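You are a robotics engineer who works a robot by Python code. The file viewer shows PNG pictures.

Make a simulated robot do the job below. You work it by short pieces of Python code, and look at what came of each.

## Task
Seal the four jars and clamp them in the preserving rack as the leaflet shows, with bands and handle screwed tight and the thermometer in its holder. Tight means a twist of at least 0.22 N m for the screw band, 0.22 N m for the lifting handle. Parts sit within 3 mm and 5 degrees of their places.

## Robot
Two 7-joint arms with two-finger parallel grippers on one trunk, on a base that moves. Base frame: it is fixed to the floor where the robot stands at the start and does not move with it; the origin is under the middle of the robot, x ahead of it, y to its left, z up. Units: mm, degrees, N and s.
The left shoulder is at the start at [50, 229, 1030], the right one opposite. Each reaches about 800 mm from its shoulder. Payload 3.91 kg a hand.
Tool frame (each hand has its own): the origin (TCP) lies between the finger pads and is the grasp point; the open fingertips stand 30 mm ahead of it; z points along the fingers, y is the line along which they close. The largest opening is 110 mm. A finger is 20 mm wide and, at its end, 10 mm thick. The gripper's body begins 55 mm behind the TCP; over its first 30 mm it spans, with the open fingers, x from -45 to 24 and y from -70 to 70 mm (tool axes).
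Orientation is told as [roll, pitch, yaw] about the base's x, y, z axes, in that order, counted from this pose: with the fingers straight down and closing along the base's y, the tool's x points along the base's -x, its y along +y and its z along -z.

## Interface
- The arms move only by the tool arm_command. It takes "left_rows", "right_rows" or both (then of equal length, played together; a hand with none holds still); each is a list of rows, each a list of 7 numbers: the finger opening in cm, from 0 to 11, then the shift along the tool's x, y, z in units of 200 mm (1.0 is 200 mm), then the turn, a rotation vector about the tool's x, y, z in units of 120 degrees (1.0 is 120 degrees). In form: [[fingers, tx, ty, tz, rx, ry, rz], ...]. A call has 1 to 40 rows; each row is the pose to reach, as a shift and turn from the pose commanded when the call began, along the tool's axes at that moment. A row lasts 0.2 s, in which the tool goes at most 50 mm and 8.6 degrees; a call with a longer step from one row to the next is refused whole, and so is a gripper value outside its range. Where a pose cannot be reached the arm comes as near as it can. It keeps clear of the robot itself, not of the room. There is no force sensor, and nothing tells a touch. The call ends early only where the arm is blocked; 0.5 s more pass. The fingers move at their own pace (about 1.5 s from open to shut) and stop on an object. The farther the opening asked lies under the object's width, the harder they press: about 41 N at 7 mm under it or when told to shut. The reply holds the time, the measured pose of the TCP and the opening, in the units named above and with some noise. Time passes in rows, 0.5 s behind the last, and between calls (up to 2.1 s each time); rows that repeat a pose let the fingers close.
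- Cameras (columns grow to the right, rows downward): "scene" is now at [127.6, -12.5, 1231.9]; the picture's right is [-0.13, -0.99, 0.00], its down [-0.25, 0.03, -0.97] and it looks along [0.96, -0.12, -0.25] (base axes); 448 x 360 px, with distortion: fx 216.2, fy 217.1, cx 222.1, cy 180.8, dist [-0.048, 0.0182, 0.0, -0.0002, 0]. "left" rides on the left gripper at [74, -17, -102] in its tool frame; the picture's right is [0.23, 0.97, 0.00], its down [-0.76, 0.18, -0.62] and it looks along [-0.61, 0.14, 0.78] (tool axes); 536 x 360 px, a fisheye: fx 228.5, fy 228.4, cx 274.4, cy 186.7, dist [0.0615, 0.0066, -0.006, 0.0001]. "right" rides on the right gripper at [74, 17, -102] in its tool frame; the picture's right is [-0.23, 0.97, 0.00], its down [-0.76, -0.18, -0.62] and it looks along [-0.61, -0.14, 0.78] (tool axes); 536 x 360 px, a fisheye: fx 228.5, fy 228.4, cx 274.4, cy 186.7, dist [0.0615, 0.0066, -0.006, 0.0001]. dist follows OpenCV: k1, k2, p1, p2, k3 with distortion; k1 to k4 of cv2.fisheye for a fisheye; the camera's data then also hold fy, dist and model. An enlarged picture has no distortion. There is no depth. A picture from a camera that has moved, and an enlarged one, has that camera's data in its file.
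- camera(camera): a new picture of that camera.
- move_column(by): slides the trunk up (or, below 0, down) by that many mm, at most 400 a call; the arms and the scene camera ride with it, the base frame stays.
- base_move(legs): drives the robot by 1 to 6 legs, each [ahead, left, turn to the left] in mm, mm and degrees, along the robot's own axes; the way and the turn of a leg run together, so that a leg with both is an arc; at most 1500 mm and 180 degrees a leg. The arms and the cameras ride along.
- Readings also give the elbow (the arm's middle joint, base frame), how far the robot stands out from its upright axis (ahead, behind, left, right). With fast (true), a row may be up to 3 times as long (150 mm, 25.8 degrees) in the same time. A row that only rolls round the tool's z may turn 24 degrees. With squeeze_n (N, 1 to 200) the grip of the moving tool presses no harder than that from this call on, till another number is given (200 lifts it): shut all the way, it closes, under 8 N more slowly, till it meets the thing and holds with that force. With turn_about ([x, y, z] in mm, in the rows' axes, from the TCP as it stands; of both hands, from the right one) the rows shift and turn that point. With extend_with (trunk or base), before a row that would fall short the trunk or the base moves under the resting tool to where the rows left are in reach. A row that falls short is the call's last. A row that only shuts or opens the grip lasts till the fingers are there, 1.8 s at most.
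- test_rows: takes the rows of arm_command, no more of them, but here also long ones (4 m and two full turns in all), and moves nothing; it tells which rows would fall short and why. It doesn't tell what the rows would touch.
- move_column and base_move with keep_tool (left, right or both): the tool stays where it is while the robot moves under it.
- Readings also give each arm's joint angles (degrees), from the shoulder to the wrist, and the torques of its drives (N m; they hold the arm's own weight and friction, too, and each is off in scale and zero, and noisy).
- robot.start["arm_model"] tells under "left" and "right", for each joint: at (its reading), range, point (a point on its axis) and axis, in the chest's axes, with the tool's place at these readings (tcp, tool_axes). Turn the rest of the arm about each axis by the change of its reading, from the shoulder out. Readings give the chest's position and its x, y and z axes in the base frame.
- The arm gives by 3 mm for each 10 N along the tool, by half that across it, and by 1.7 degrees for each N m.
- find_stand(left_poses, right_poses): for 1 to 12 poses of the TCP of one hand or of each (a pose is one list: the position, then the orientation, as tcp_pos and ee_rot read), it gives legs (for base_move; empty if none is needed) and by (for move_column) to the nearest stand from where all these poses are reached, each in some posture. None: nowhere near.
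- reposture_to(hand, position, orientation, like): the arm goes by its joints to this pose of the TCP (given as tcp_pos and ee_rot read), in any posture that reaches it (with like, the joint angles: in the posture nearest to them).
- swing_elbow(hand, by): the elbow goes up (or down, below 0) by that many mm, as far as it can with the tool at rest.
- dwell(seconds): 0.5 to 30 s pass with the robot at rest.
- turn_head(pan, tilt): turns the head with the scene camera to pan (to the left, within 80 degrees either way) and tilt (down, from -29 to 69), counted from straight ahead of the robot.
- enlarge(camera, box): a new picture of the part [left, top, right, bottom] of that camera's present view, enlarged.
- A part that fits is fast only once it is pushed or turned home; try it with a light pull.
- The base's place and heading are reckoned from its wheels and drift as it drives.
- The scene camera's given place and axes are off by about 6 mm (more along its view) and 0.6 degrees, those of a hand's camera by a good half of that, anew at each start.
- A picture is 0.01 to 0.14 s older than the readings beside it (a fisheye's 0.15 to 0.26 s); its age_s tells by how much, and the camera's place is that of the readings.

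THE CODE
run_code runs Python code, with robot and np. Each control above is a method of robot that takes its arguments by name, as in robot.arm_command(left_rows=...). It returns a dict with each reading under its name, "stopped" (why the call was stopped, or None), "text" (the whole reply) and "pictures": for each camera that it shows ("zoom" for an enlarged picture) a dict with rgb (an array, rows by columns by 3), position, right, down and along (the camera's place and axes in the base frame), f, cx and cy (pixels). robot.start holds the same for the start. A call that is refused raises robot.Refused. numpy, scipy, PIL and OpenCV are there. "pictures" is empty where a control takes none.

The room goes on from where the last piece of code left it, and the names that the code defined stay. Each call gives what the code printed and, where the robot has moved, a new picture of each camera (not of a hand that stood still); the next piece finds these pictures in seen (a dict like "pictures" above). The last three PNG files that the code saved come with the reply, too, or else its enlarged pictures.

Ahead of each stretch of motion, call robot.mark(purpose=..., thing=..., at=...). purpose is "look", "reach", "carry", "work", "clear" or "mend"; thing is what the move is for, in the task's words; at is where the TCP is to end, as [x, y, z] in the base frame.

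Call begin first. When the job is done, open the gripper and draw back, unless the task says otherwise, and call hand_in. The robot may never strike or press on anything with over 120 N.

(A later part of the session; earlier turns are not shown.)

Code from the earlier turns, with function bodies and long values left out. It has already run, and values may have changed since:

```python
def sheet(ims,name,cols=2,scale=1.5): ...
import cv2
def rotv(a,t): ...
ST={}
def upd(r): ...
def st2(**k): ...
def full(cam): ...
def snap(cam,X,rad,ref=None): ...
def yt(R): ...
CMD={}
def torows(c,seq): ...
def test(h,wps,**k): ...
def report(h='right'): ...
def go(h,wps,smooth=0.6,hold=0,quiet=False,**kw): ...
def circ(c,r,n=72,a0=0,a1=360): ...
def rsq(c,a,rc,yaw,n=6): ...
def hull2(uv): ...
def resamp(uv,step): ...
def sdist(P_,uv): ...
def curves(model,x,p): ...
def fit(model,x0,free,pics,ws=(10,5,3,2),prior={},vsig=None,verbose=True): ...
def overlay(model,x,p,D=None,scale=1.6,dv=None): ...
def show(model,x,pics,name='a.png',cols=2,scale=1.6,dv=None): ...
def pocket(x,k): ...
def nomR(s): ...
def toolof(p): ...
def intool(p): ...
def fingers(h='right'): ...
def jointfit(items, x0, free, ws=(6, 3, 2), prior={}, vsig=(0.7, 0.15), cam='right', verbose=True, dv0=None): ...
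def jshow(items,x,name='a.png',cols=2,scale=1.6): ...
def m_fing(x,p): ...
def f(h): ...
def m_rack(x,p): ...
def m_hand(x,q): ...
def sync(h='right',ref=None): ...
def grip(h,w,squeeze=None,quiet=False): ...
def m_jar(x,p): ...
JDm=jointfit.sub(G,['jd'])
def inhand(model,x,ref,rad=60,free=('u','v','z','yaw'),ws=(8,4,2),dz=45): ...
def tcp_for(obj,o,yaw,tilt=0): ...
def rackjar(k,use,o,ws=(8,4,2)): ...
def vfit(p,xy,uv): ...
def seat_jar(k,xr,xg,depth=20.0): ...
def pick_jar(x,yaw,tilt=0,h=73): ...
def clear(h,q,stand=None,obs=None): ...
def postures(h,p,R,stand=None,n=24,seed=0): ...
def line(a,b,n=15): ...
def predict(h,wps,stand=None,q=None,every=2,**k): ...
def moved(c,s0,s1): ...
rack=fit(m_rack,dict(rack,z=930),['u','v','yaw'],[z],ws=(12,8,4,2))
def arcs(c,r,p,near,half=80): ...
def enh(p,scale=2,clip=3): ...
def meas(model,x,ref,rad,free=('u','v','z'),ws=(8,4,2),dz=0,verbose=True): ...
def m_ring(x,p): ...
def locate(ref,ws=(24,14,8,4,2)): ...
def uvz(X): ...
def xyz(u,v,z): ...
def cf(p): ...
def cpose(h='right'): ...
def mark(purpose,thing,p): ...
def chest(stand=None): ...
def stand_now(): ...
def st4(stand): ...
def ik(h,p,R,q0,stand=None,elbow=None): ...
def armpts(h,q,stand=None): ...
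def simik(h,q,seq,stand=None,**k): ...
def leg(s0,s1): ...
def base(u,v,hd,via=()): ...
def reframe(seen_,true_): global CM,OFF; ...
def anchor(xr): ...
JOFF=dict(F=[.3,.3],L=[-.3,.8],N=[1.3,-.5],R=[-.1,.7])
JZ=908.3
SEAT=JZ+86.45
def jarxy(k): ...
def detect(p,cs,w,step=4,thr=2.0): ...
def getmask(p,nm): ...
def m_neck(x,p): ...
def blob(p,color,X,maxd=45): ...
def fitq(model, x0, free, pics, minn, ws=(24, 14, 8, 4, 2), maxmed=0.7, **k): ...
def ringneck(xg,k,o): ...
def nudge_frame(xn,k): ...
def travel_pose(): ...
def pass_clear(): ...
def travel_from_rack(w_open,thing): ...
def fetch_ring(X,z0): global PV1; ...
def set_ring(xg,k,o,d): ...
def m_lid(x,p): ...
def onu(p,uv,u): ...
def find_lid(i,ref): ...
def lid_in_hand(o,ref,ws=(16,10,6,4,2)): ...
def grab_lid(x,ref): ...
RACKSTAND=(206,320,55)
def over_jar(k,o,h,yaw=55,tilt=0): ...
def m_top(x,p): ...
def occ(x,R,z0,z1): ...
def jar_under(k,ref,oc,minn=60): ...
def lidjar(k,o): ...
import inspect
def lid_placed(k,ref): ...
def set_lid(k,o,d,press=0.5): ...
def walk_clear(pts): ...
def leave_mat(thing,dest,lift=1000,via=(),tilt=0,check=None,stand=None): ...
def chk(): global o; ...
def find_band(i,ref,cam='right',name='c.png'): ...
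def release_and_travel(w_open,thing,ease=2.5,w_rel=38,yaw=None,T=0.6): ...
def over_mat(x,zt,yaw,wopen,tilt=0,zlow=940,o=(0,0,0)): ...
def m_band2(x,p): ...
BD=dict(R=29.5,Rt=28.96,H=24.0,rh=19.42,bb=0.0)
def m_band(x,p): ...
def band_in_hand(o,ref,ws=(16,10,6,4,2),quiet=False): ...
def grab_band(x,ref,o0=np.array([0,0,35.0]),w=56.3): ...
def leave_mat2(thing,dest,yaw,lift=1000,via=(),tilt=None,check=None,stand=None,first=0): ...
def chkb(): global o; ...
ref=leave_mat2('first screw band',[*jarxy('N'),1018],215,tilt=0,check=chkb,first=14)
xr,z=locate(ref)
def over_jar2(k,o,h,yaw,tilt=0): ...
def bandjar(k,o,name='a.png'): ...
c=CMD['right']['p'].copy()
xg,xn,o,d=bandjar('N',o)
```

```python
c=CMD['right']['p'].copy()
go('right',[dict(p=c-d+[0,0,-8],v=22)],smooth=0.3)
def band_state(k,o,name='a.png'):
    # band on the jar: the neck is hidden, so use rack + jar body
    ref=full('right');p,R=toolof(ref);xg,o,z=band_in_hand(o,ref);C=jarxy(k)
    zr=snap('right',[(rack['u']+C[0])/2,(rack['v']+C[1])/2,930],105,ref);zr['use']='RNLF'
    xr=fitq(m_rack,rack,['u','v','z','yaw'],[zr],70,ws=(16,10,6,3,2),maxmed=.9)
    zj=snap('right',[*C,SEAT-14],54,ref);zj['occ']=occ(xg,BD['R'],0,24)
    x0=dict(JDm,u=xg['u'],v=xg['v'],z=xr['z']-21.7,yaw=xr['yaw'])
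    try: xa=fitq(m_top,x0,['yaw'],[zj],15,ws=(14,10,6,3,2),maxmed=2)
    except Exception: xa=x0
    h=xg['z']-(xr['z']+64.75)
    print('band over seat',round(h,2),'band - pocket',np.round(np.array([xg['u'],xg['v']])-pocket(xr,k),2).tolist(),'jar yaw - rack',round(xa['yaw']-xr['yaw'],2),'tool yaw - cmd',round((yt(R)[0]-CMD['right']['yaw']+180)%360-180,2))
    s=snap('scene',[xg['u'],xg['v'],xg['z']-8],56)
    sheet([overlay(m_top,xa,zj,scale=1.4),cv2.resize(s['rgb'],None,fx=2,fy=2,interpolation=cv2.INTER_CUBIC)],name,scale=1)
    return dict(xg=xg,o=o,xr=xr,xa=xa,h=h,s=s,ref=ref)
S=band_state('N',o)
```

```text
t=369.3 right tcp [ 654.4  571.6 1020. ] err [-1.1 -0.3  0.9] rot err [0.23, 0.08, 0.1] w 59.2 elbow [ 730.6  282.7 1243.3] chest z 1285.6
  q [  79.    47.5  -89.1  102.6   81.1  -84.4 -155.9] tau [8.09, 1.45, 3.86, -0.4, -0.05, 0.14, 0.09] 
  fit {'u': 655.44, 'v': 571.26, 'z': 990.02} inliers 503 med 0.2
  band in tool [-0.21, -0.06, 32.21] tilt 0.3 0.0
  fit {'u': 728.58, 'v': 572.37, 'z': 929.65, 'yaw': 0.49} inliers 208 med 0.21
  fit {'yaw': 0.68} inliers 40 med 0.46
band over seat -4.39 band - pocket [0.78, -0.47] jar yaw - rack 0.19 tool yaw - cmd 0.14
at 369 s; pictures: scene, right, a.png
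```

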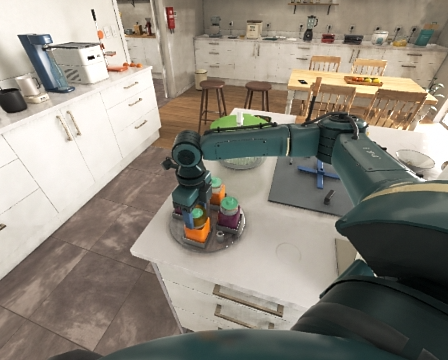

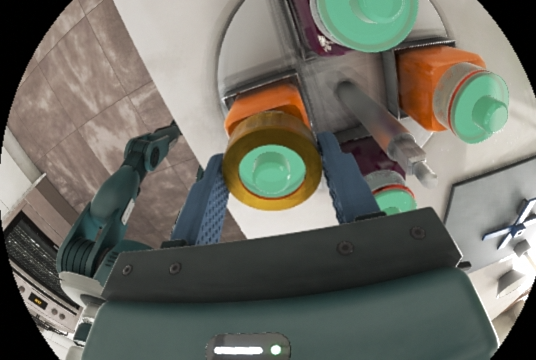

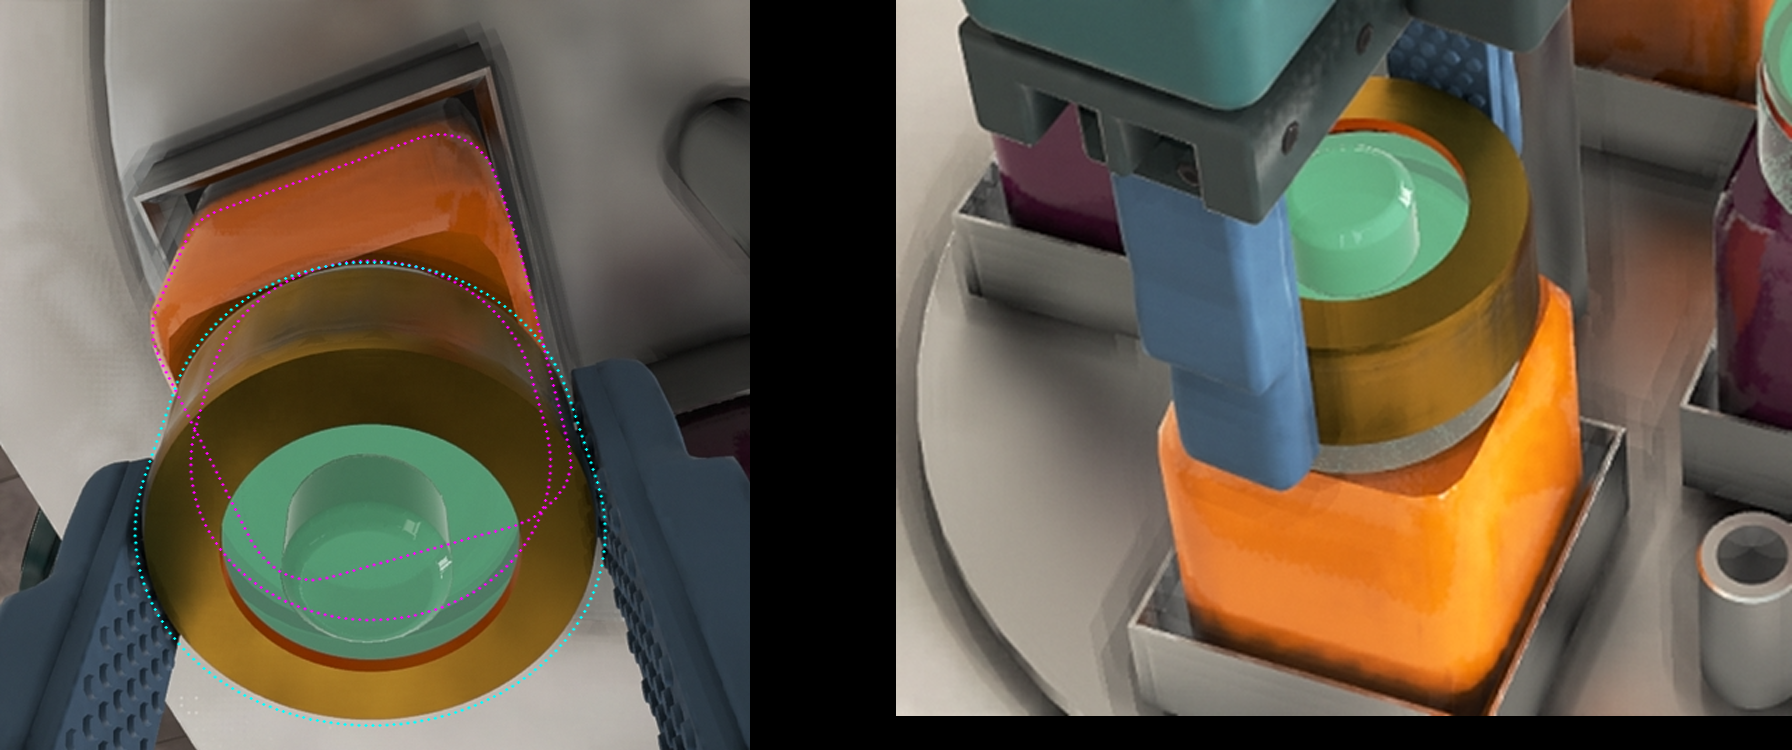

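```python
def twist(deg,dz=0.0,step=20,w=None,quiet=False,ramp=True):
    # roll about the tool's z (clockwise from above for deg>0), sinking dz on the way
    c=CMD['right'];w=c['w'] if w is None else w;n=max(1,int(np.ceil(abs(deg)/step)))
    if ramp and n>=3:
        s=np.r_[0.5,np.ones(n-1),0.5];f=np.cumsum(s)/s.sum()
    else: f=np.arange(1,n+1)/n
    rows=[[w/10,0,0,float(a*dz/200),0,0,float(a*deg/120)] for a in f]
    r=upd(robot.arm_command(right_rows=rows))
    R=c['R']@rotv([0,0,1],np.radians(deg));y,t=yt(R);y+=360*round((c['yaw']-deg-y)/360)
    CMD['right']=dict(p=c['p']+c['R'][:,2]*dz,R=R,yaw=y,tilt=t,w=w)
    if r['stopped'] or 'short' in r['text']: print(r['text']);raise RuntimeError('twist stopped')
    if not quiet: report('right')
    return r
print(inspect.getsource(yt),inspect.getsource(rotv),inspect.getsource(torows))
mark('work','screw band on the near jar',CMD['right']['p']-[0,0,6])
try:
    twist(80,1.0)
except robot.Refused as e:
    print('refused',e);twist(80,0.0)
S=band_state('N',o)
```

```text
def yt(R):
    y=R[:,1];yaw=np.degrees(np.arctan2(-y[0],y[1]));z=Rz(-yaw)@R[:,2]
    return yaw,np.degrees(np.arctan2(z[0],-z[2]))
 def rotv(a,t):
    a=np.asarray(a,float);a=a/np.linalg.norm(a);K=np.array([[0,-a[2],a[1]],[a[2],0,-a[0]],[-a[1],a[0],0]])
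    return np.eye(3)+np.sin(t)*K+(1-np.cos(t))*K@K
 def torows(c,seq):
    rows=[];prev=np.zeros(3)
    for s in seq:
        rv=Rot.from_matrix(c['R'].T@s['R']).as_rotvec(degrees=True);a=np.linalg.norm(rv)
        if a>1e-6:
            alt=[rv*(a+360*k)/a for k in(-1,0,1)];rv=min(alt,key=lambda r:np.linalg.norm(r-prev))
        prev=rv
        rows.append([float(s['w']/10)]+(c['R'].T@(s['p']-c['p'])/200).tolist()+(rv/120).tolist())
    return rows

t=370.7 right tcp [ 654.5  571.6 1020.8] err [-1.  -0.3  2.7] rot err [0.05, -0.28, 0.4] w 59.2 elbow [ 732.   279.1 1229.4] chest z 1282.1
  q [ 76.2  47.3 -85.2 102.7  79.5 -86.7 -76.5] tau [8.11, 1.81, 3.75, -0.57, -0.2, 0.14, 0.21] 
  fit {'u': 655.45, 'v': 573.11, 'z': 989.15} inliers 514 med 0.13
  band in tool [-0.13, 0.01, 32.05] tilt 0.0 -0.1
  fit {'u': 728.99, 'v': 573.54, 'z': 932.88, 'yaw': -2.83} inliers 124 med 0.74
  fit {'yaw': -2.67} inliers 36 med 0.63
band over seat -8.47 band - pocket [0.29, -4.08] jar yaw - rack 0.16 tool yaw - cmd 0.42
at 371 s; pictures: scene, right, a.png
```

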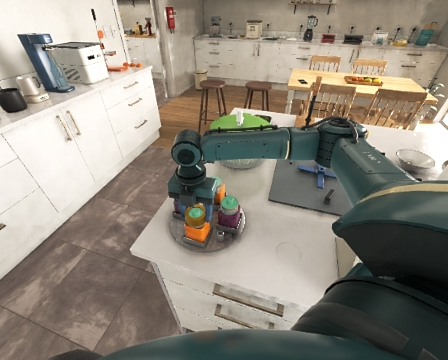

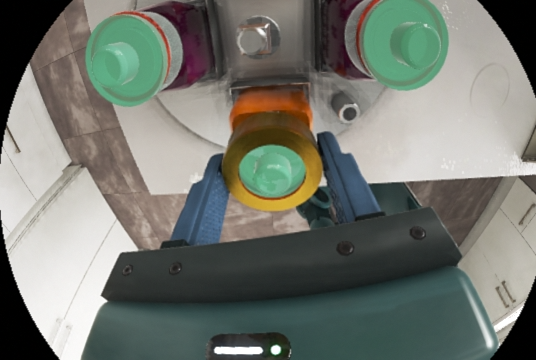

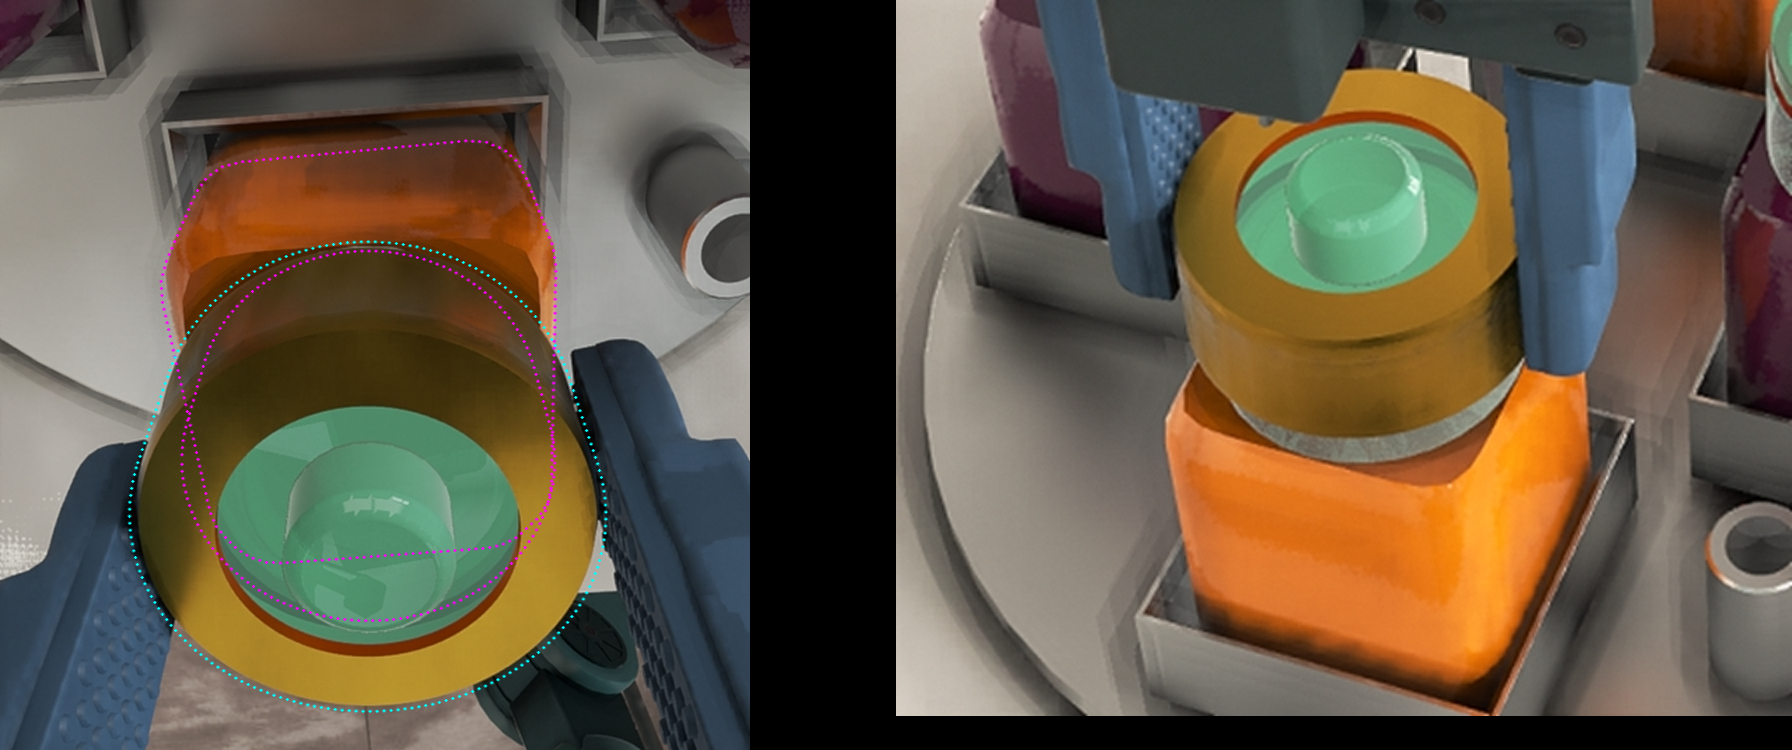

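```python
def m_jb(x,p):
    c=lambda z:[x['u'],x['v'],x['z']+z];mk=('blue',);hb=x['hn']+x['h']
    body=np.vstack([rsq(c(32),x['a'],x['rc'],x['yaw']),rsq(c(x['hb']-x['ht']),x['a'],x['rc'],x['yaw']),rsq(c(x['hb']),x['a']-x['bt'],x['rc']-x['bt']*.5,x['yaw'])])
    neck=np.vstack([circ(c(x['hb']),x['rn']),circ(c(x['hn']),x['rn'])])
    cb=lambda z:[x['u']+x.get('du',0),x['v']+x.get('dv',0),x['z']+hb+z]
    band=np.vstack([circ(cb(0),BD['R']),circ(cb(BD['H']-1),BD['R']),circ(cb(BD['H']),BD['Rt'])])
    return [dict(X=body,hull=True,not_in=[1,2],thr=8,mask=mk,kind='edge' if p.get('body',True) else 'none'),dict(X=neck,hull=True,thr=5,mask=mk,not_in=[2]),dict(X=band,hull=True,thr=5,mask=mk,col=(0,255,255)),dict(X=circ(cb(BD['H']),BD['Rt']),thr=6,mask=mk,col=(0,255,255)),dict(X=circ(cb(BD['H']),BD['rh']),thr=6,mask=mk,col=(255,255,255))]
def scene_band(k,h0,name='a.png',s=None):
    rs=full('scene');C=jarxy(k)
    zr=snap('scene',[rack['u'],rack['v'],935],125,rs);zr['use']='RNLF'
    xr=fitq(m_rack,rack,['u','v','yaw'],[zr],40,ws=(14,10,6,3,2),maxmed=1.2)
    P=pocket(xr,k)+JOFF[k];s=snap('scene',[*P,985],50,rs)
    x=fitq(m_jb,dict(JDm,u=P[0],v=P[1],z=JZ,yaw=xr['yaw'],h=h0),['u','v','yaw','h'],[s],60,ws=(14,10,6,3,2),maxmed=1.2)
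    print('h',round(x['h'],2),'jar yaw - rack',round(x['yaw']-xr['yaw'],2),'rack',[round(xr[a],2) for a in('u','v','yaw')],'jar-pocket',np.round(np.array([x['u'],x['v']])-pocket(xr,k),1).tolist(),'clear',clear('right',ST['right_joint angles']))
    sheet([overlay(m_jb,x,s,scale=2),overlay(m_rack,xr,zr,scale=2)],name,scale=1);return x,xr
xj,xr=scene_band('N',-5.5)
```

```text
fit {'u': 734.79, 'v': 572.16, 'yaw': 0.37} inliers 177 med 0.42
  fit {'u': 661.55, 'v': 571.04, 'yaw': 1.52, 'h': -7.41} inliers 277 med 0.29
h -7.41 jar yaw - rack 1.15 rack [734.79, 572.16, 0.37] jar-pocket [0.7, -0.6] clear [50, 323]
at 371 s; pictures: a.png
```

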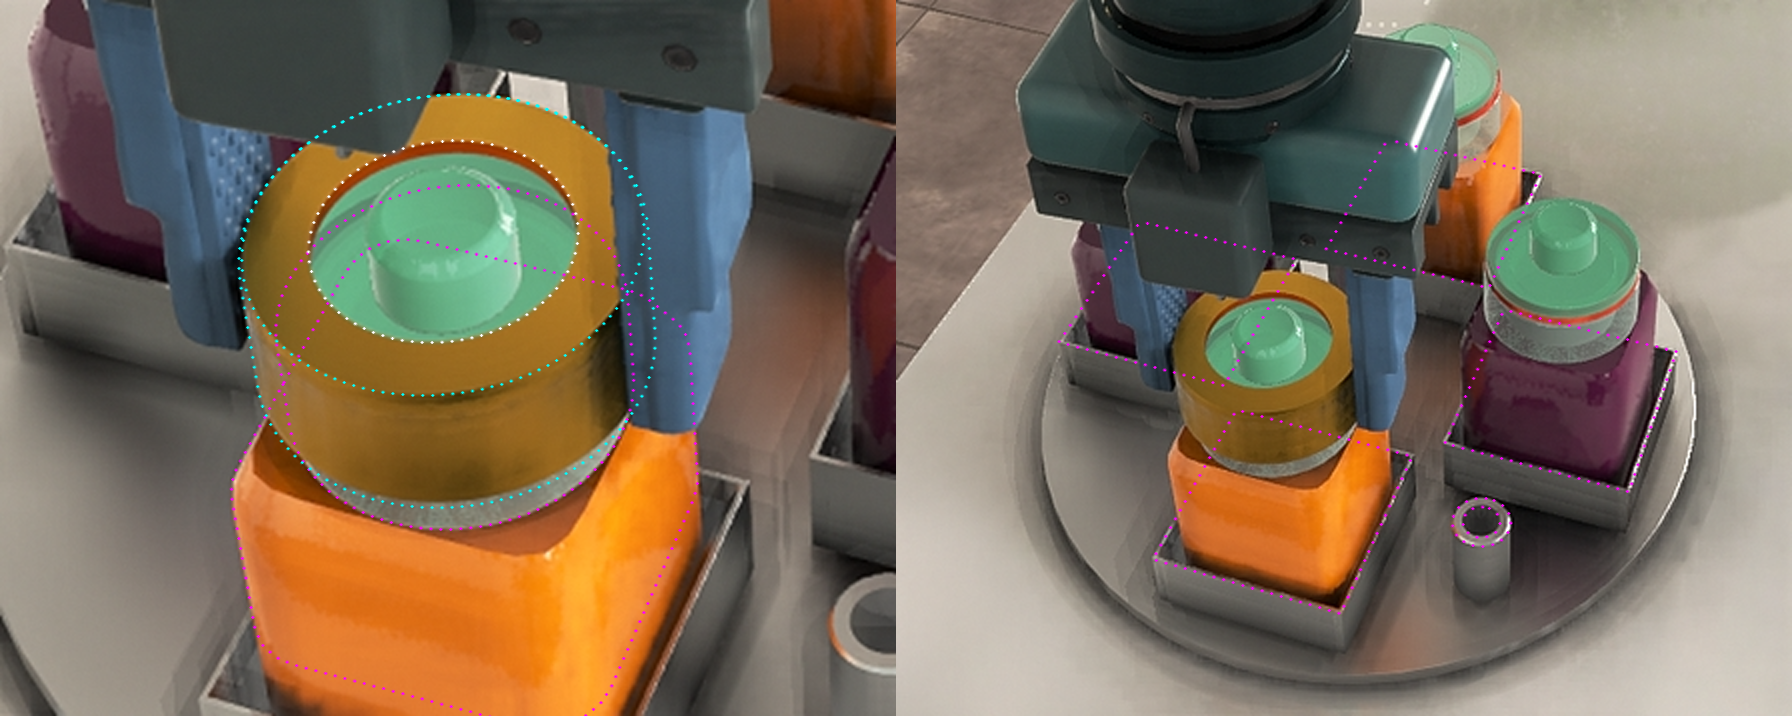

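```python
twist(80,0.5)
xj,xr=scene_band('N',xj['h'])
_,o,_=band_in_hand(o,full('right'))
```

```text
t=372.0 right tcp [ 653.3  571.2 1019.5] err [-2.2 -0.7  1.9] rot err [-0.22, -0.24, 0.7] w 59.2 elbow [ 730.7  280.4 1220. ] chest z 1285.1
  q [ 72.8  46.8 -81.4 102.4  77.5 -88.7   2.9] tau [8.49, 1.08, 3.71, 0.25, 0.22, 0.28, 0.2] 
  fit {'u': 734.62, 'v': 572.19, 'yaw': 0.46} inliers 182 med 0.39
  fit {'u': 661.44, 'v': 570.75, 'yaw': 0.54, 'h': -8.15} inliers 217 med 0.45
h -8.15 jar yaw - rack 0.08 rack [734.62, 572.19, 0.46] jar-pocket [0.7, -0.8] clear [46, 324]
  fit {'u': 655.32, 'v': 572.42, 'z': 987.11} inliers 520 med 0.2
  band in tool [-0.23, -0.01, 32.15] tilt -0.2 -0.1
at 372 s; pictures: scene, right, a.png
```

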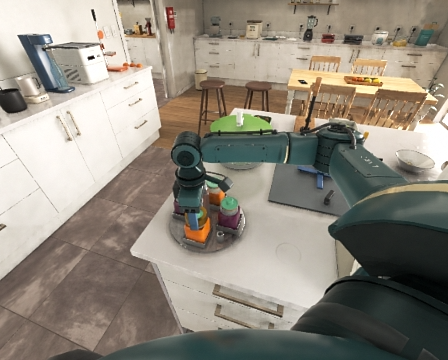

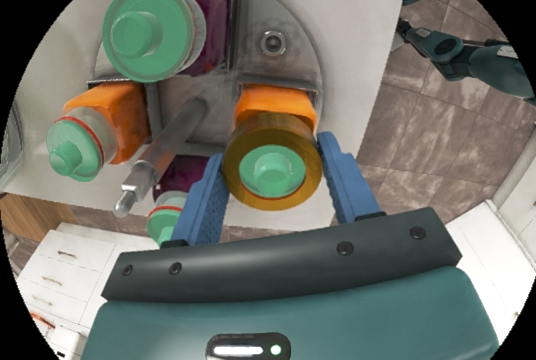

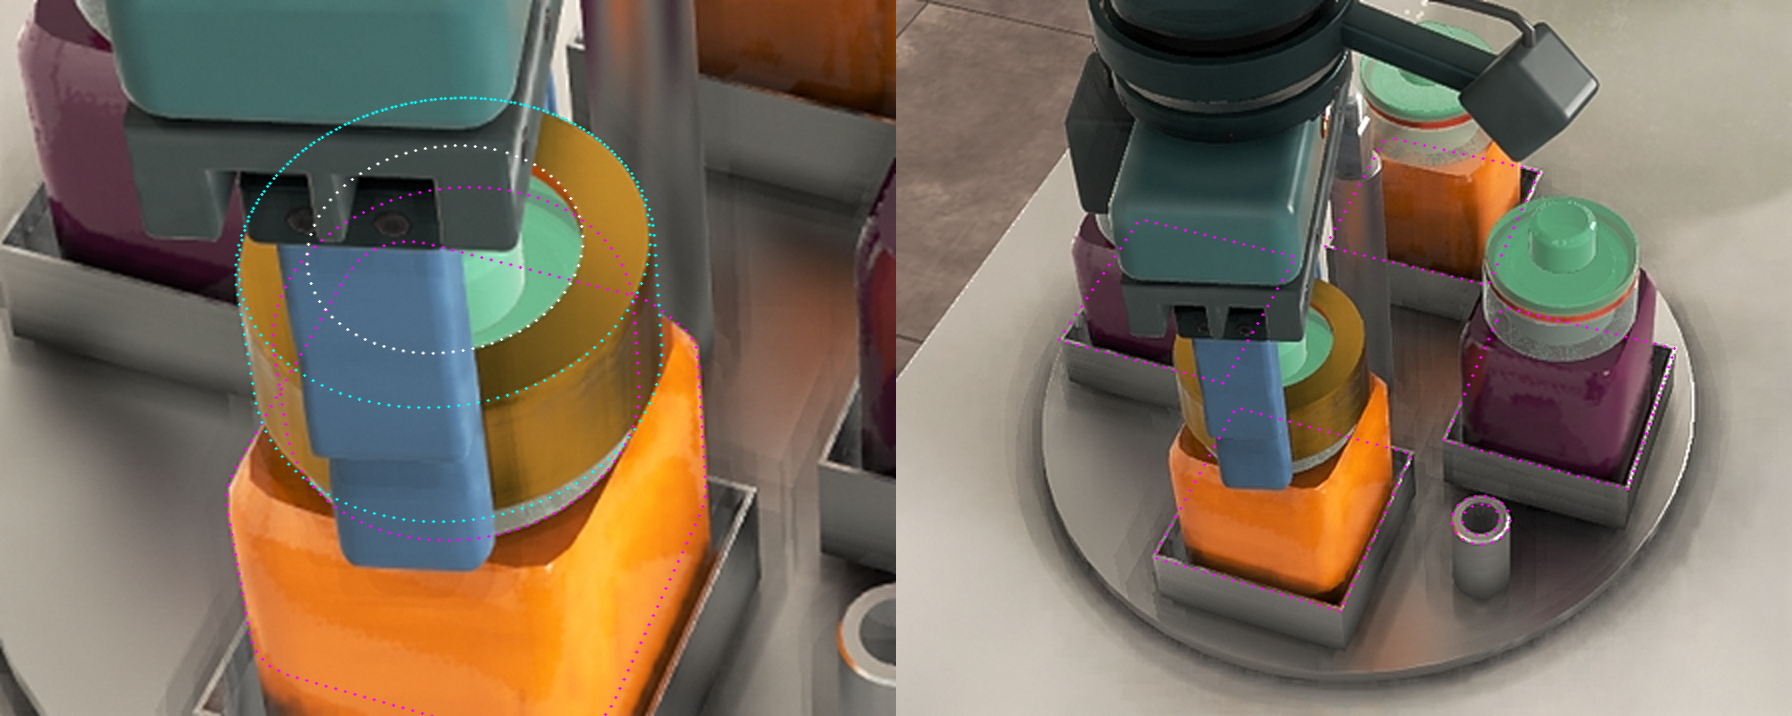

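```python
twist(80,0.7)
xj,xr=scene_band('N',xj['h']-.7)
if ST['right_joint torques'][6]<0.33 and abs(xr['yaw']-0.45)<1:
    twist(42,0.4,step=21)
    xj,xr=scene_band('N',xj['h']-.4)
```

```text
t=373.3 right tcp [ 654.6  571.7 1018.8] err [-0.9 -0.2  1.9] rot err [-0.12, 0.1, 0.7] w 59.2 elbow [ 726.9  280.1 1203.7] chest z 1282.7
  q [ 68.9  46.2 -76.  102.2  75.7 -91.6  82.1] tau [8.63, 1.22, 4.52, -0.49, -0.06, 0.16, 0.18] 
  fit {'u': 734.74, 'v': 572.16, 'yaw': 0.36} inliers 177 med 0.49
  fit {'u': 660.79, 'v': 571.42, 'yaw': -1.91, 'h': -9.22} inliers 311 med 0.27
h -9.22 jar yaw - rack -2.27 rack [734.74, 572.16, 0.36] jar-pocket [-0.0, -0.3] clear [38, 325]
t=374.1 right tcp [ 654.6  571.7 1018.3] err [-0.9 -0.2  1.8] rot err [-0.14, 0.13, 0.4] w 59.2 elbow [ 722.4  278.3 1200.8] chest z 1283.2
  q [ 67.   45.9 -73.6 102.2  74.6 -92.8 123.8] tau [8.53, 0.97, 4.48, 0.19, 0.03, 0.43, 0.19] 
  fit {'u': 734.64, 'v': 572.19, 'yaw': 0.43} inliers 173 med 0.42
  fit {'u': 660.68, 'v': 571.34, 'yaw': -1.54, 'h': -9.53} inliers 218 med 0.28
h -9.53 jar yaw - rack -1.97 rack [734.64, 572.19, 0.43] jar-pocket [-0.0, -0.3] clear [36, 325]
at 374 s; pictures: scene, right, a.png
```

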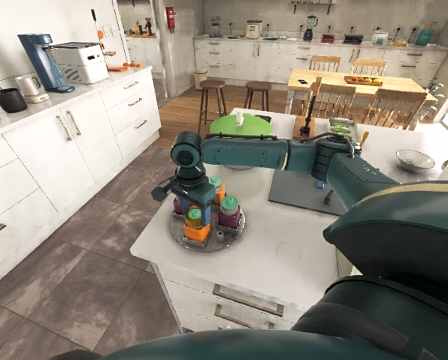

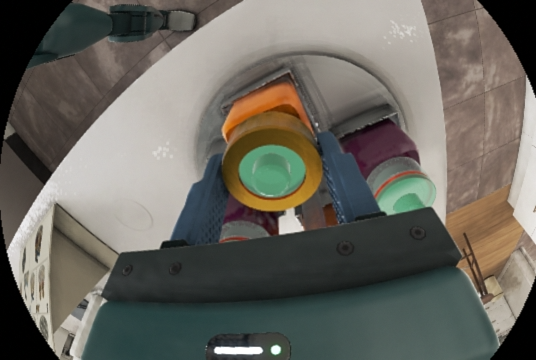

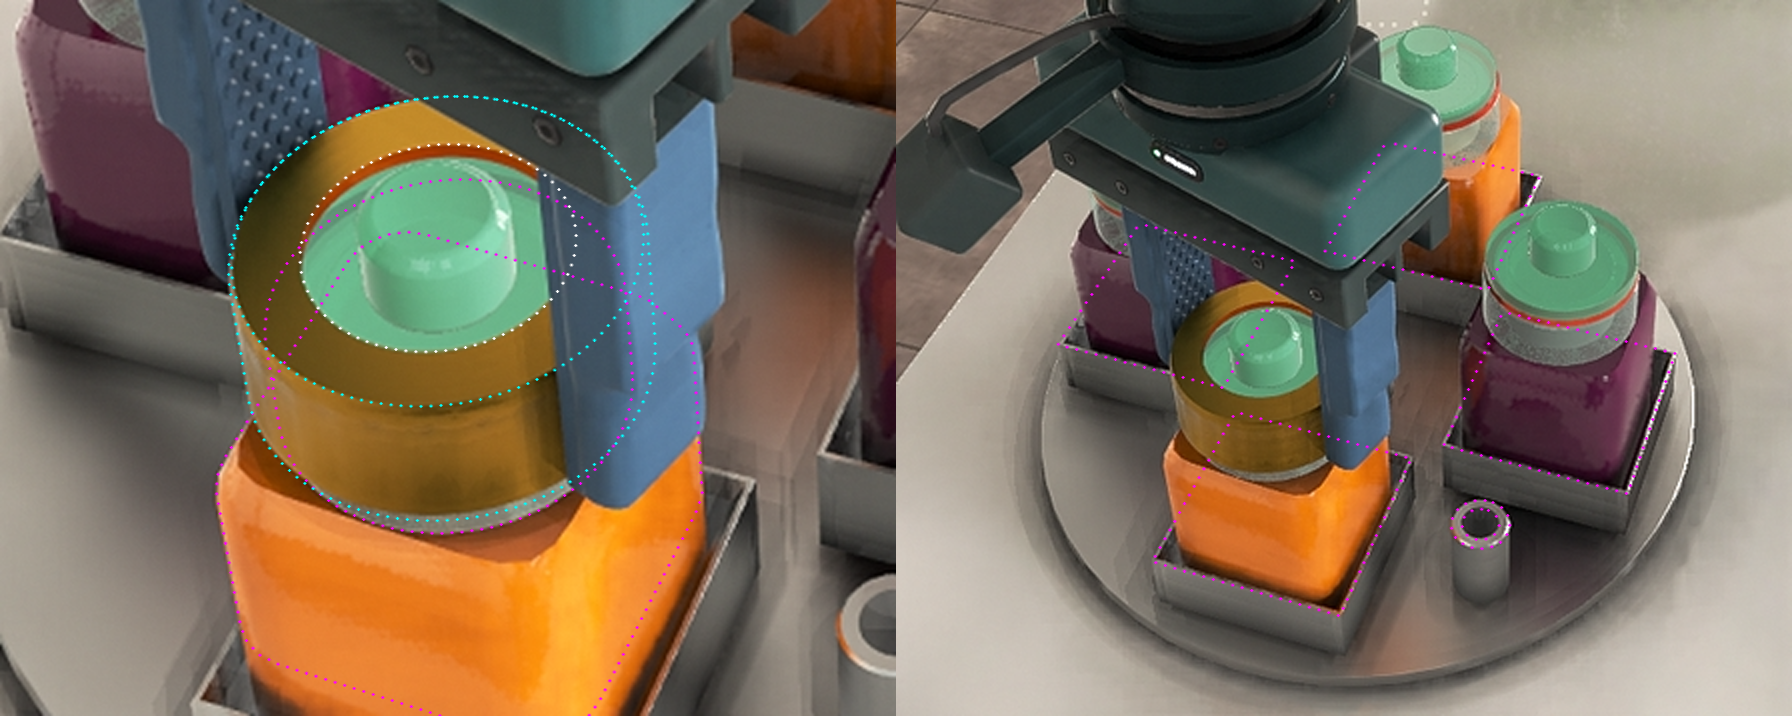

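```python
twist(42,0.4,step=21)
xj,xr=scene_band('N',xj['h']-.4)
```

```text
t=374.8 right tcp [ 654.   572.  1017.2] err [-1.5  0.1  1.1] rot err [-0.04, 0.14, 0.6] w 59.2 elbow [ 721.6  279.3 1191.5] chest z 1283.7
  q [ 64.8  45.5 -70.9 102.3  73.3 -94.  165.2] tau [8.28, 1.27, 4.28, -0.02, -0.08, 0.35, 0.2] 
  fit {'u': 734.67, 'v': 572.18, 'yaw': 0.44} inliers 181 med 0.43
  fit {'u': 660.13, 'v': 571.06, 'yaw': -1.83, 'h': -8.97} inliers 195 med 0.45
h -8.97 jar yaw - rack -2.27 rack [734.67, 572.18, 0.44] jar-pocket [-0.6, -0.6] clear [33, 326]
at 375 s; pictures: scene, right, a.png
```

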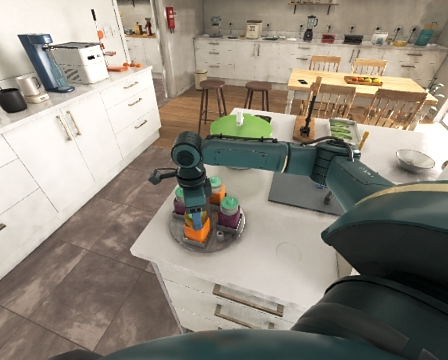

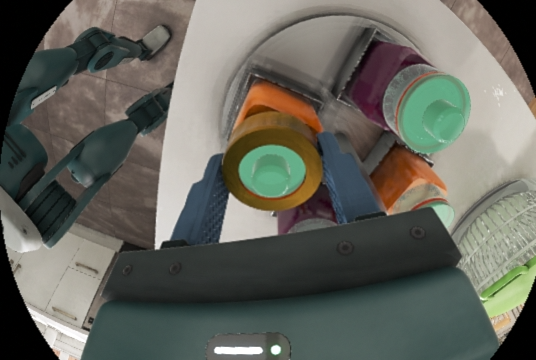

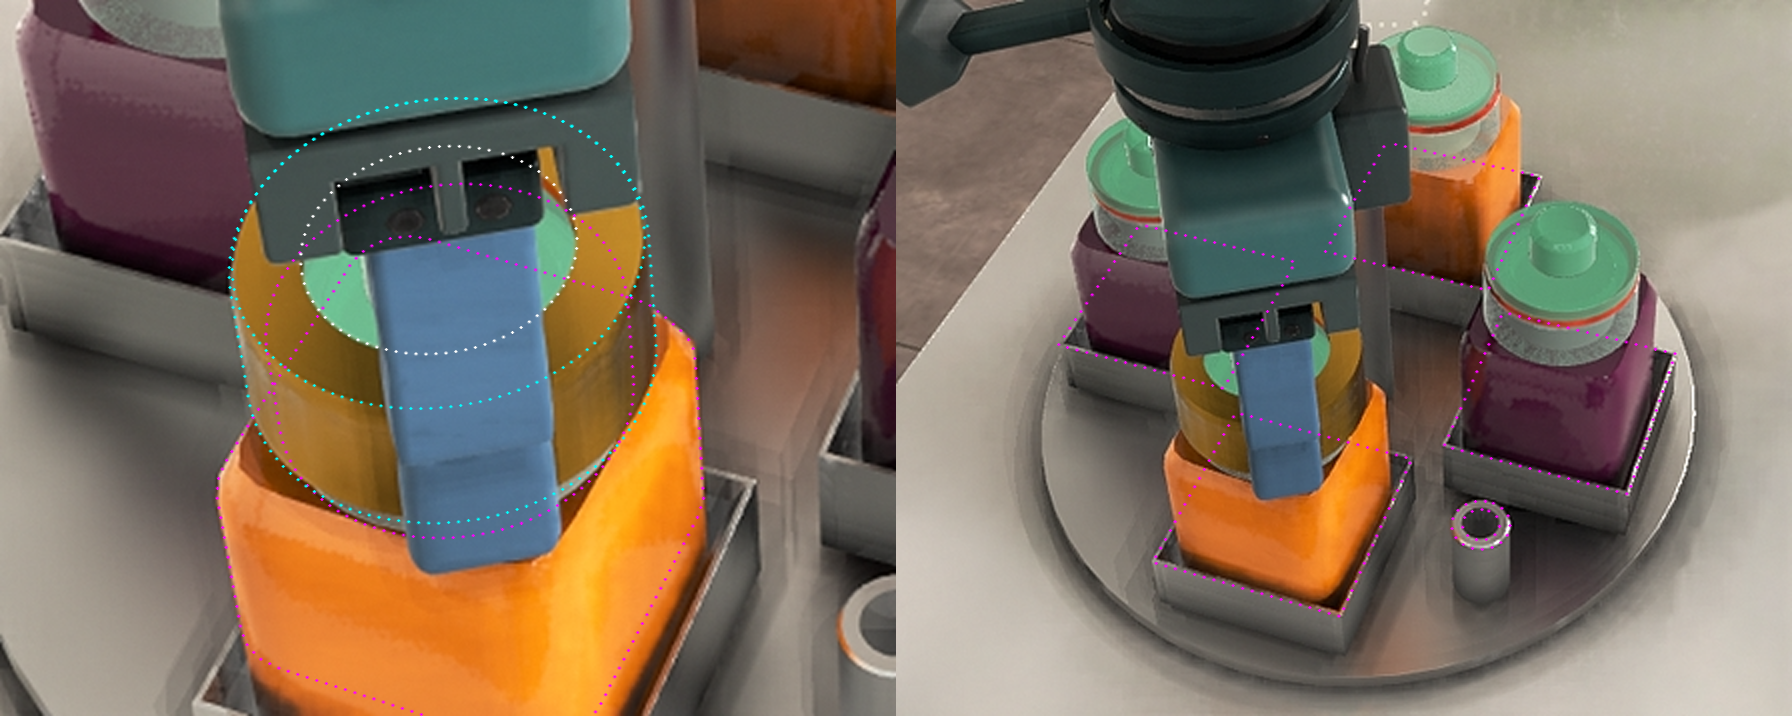

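```python
c=CMD['right']['p'].copy()
go('right',[dict(p=c+[-0.6,0,4.0],w=70,T=0.5)],smooth=0.1)
upd(robot.swing_elbow(hand='right',by=80));report('right')
twist(-322,0,step=23.5)
ref=sync();xg,o2,z=band_in_hand(o,ref);print(clear('right',ST['right_joint angles']))
show(m_band,xg,[z],cols=1)
```

```text
t=375.7 right tcp [ 653.4  571.2 1018.4] err [-1.5 -0.7 -1.7] rot err [-0.02, 0.11, 0.2] w 70.3 elbow [ 720.9  278.3 1192.9] chest z 1283.7
  q [ 64.8  45.8 -70.7 102.9  73.4 -94.2 166.1] tau [11.22, 2.28, 5.92, 0.39, 0.18, 0.05, 0.15] 
t=377.1 right tcp [ 653.5  571.2 1018.5] err [-1.4 -0.7 -1.6] rot err [-0.02, 0.11, 0.1] w 70.3 elbow [ 730.5  286.8 1265.9] chest z 1286.1
  q [ 86.5  47.  -99.4 102.7  85.1 -78.8 168.9] tau [10.98, 0.23, 6.1, -0.52, 0.06, -0.01, 0.08] 
t=380.5 right tcp [ 654.4  571.4 1019.5] err [-0.5 -0.5 -0.6] rot err [-0.18, -0.22, 0.3] w 70.3 elbow [ 736.9  289.1 1285.9] chest z 1286.1
  q [  90.6   46.2 -104.8  102.5   87.2  -76.1 -153.1] tau [11.32, -0.19, 5.94, -0.88, 0.08, -0.02, 0.18] 
actual-cmd [-0.44, -0.51, -0.66] [-0.28, -0.07, 0.39]
  fit {'u': 654.52, 'v': 571.92, 'z': 985.55} inliers 564 med 0.19
  band in tool [0.64, -0.05, 33.91] tilt 0.1 0.1
[96, 331]
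at 380 s; pictures: scene, right, a.png
```

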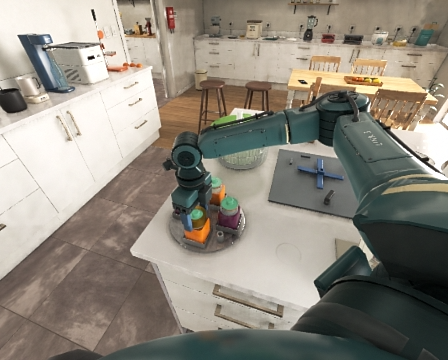

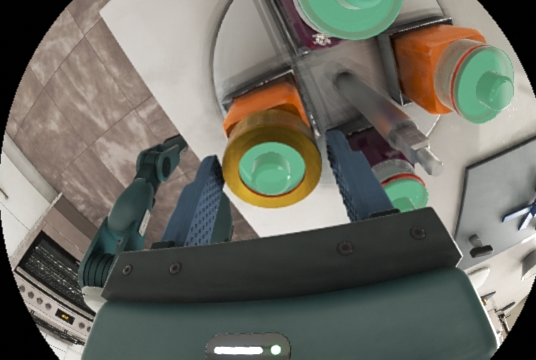

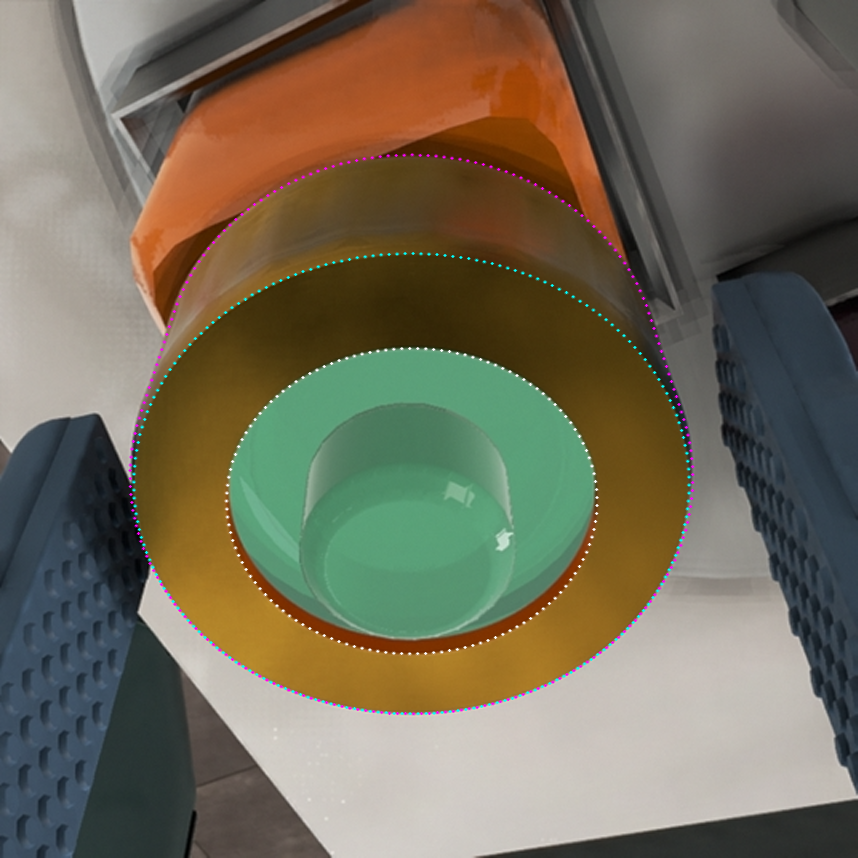

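```python
grip('right',56.3)
tot=324;hist=[]
def lag():
    p,R=cpose('right');return (yt(R)[0]-CMD['right']['yaw']+180)%360-180
for i in range(13):
    twist(23.5,0.35 if i>2 else 0.8,step=24,quiet=True);tot+=23.5
    t7=ST['right_joint torques'][6];hist.append((tot,t7,lag()))
    print(tot,'tau7',t7,'lag',round(lag(),2),'q7',ST['right_joint angles'][6],'tau1',ST['right_joint torques'][0],'z err',round(cpose('right')[0][2]-CMD['right']['p'][2],1))
    if t7>0.33: break
xj,xr=scene_band('N',-11.5)
```

```text
t=381.0 right tcp [ 654.5  571.4 1019.5] err [ 0.1 -0.   0. ] rot err [0.1, -0.15, 0.01] w 58.6 elbow [ 736.9  289.1 1285.9] chest z 1286.1
  q [  90.6   46.2 -104.7  102.5   87.2  -76.1 -153.2] tau [11.2, 0.19, 5.77, -0.88, 0.08, 0.06, 0.21] 
347.5 tau7 0.15 lag 0.01 q7 -129.6 tau1 10.24 z err 0.6
371.0 tau7 0.19 lag -0.29 q7 -105.9 tau1 9.84 z err 1.1
394.5 tau7 0.2 lag 0.01 q7 -82.8 tau1 9.18 z err 1.4
418.0 tau7 0.05 lag -0.09 q7 -59.2 tau1 9.26 z err 1.4
441.5 tau7 0.22 lag -0.09 q7 -35.7 tau1 9.21 z err 1.5
465.0 tau7 0.19 lag 0.01 q7 -12.1 tau1 8.94 z err 1.7
488.5 tau7 0.19 lag -0.09 q7 11.6 tau1 8.93 z err 1.8
512.0 tau7 0.21 lag -0.09 q7 35.0 tau1 9.18 z err 2.3
535.5 tau7 0.24 lag -0.39 q7 58.4 tau1 8.7 z err 2.2
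559.0 tau7 0.42 lag 0.41 q7 81.7 tau1 10.34 z err -0.6
  fit {'u': 734.79, 'v': 572.04, 'yaw': 0.35} inliers 192 med 0.4
  fit {'u': 662.56, 'v': 572.41, 'yaw': -4.85, 'h': -14.6} inliers 268 med 0.13
h -14.6 jar yaw - rack -5.19 rack [734.79, 572.04, 0.35] jar-pocket [1.7, 0.8] clear [83, 328]
at 388 s; pictures: scene, right, a.png
```

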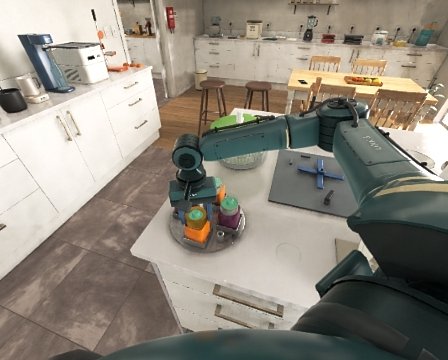

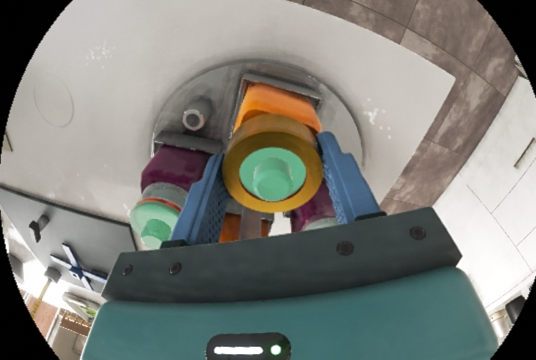

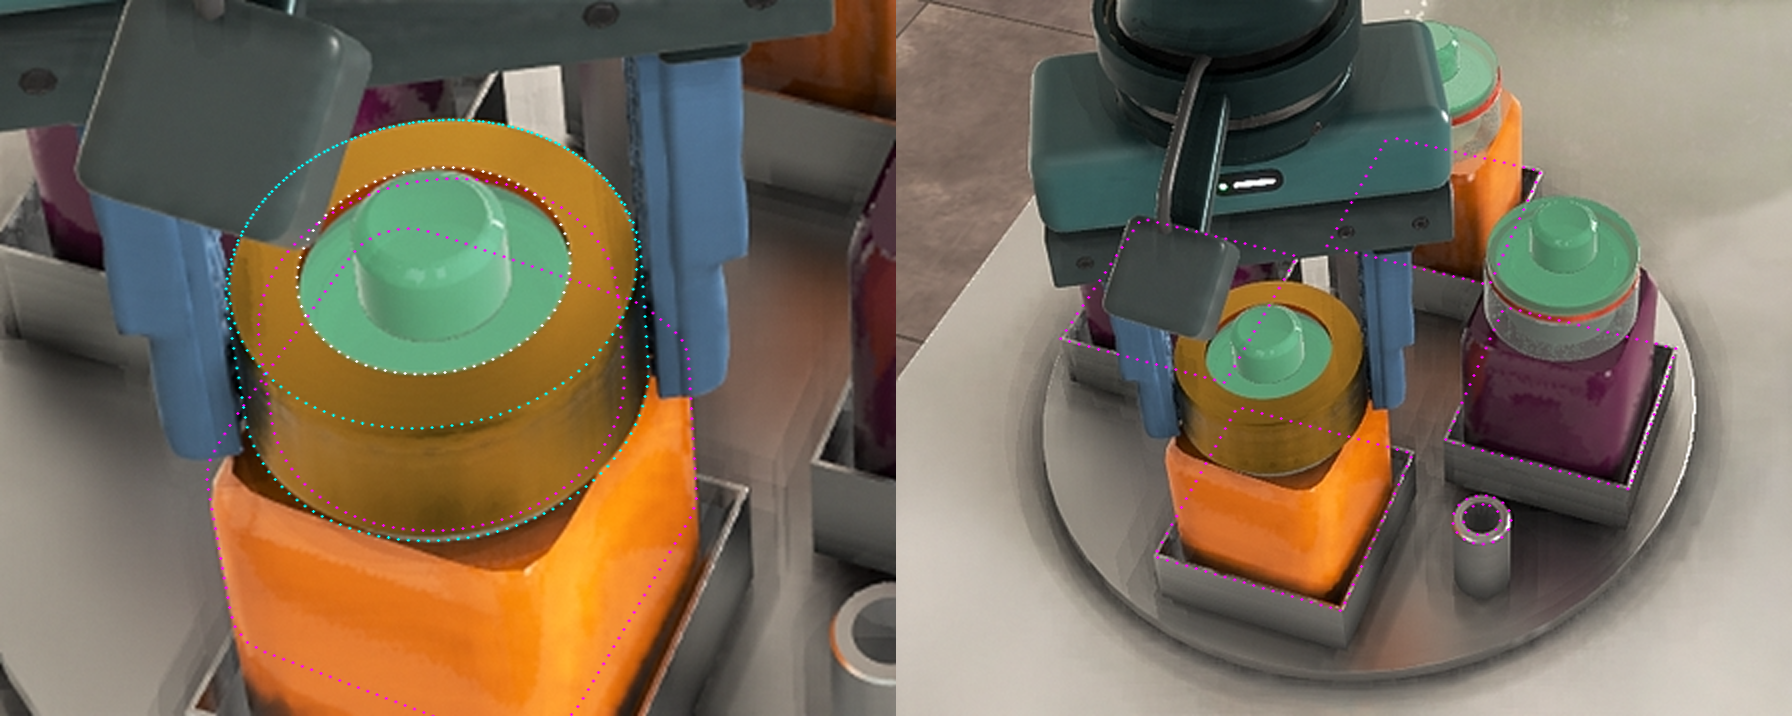

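```python
_,o3,_=band_in_hand(o2,full('right'))
twist(6,0.3,quiet=True);tot+=6
print(tot,'tau',ST['right_joint torques'],'lag',round(lag(),2),'q7',ST['right_joint angles'][6],'z err',round(cpose('right')[0][2]-CMD['right']['p'][2],1),'w',ST['right_width'])
xj,xr=scene_band('N',-14)
_,o3,_=band_in_hand(o2,full('right'))
```

```text
fit {'u': 654.73, 'v': 573.19, 'z': 983.94} inliers 550 med 0.2
  band in tool [-1.29, -0.08, 31.65] tilt -0.0 0.1
565.0 tau [10.16, 2.48, 4.34, -0.8, -0.03, -0.39, 0.31] lag 0.31 q7 87.7 z err -0.7 w 58.5
  fit {'u': 734.75, 'v': 572.1, 'yaw': 0.39} inliers 184 med 0.43
  fit {'u': 662.55, 'v': 572.41, 'yaw': -4.92, 'h': -14.6} inliers 300 med 0.14
h -14.6 jar yaw - rack -5.31 rack [734.75, 572.1, 0.39] jar-pocket [1.7, 0.8] clear [83, 328]
  fit {'u': 654.01, 'v': 572.72, 'z': 983.2} inliers 548 med 0.16
  band in tool [-1.01, 0.07, 31.17] tilt -0.0 0.0
at 388 s; pictures: scene, right, a.png
```

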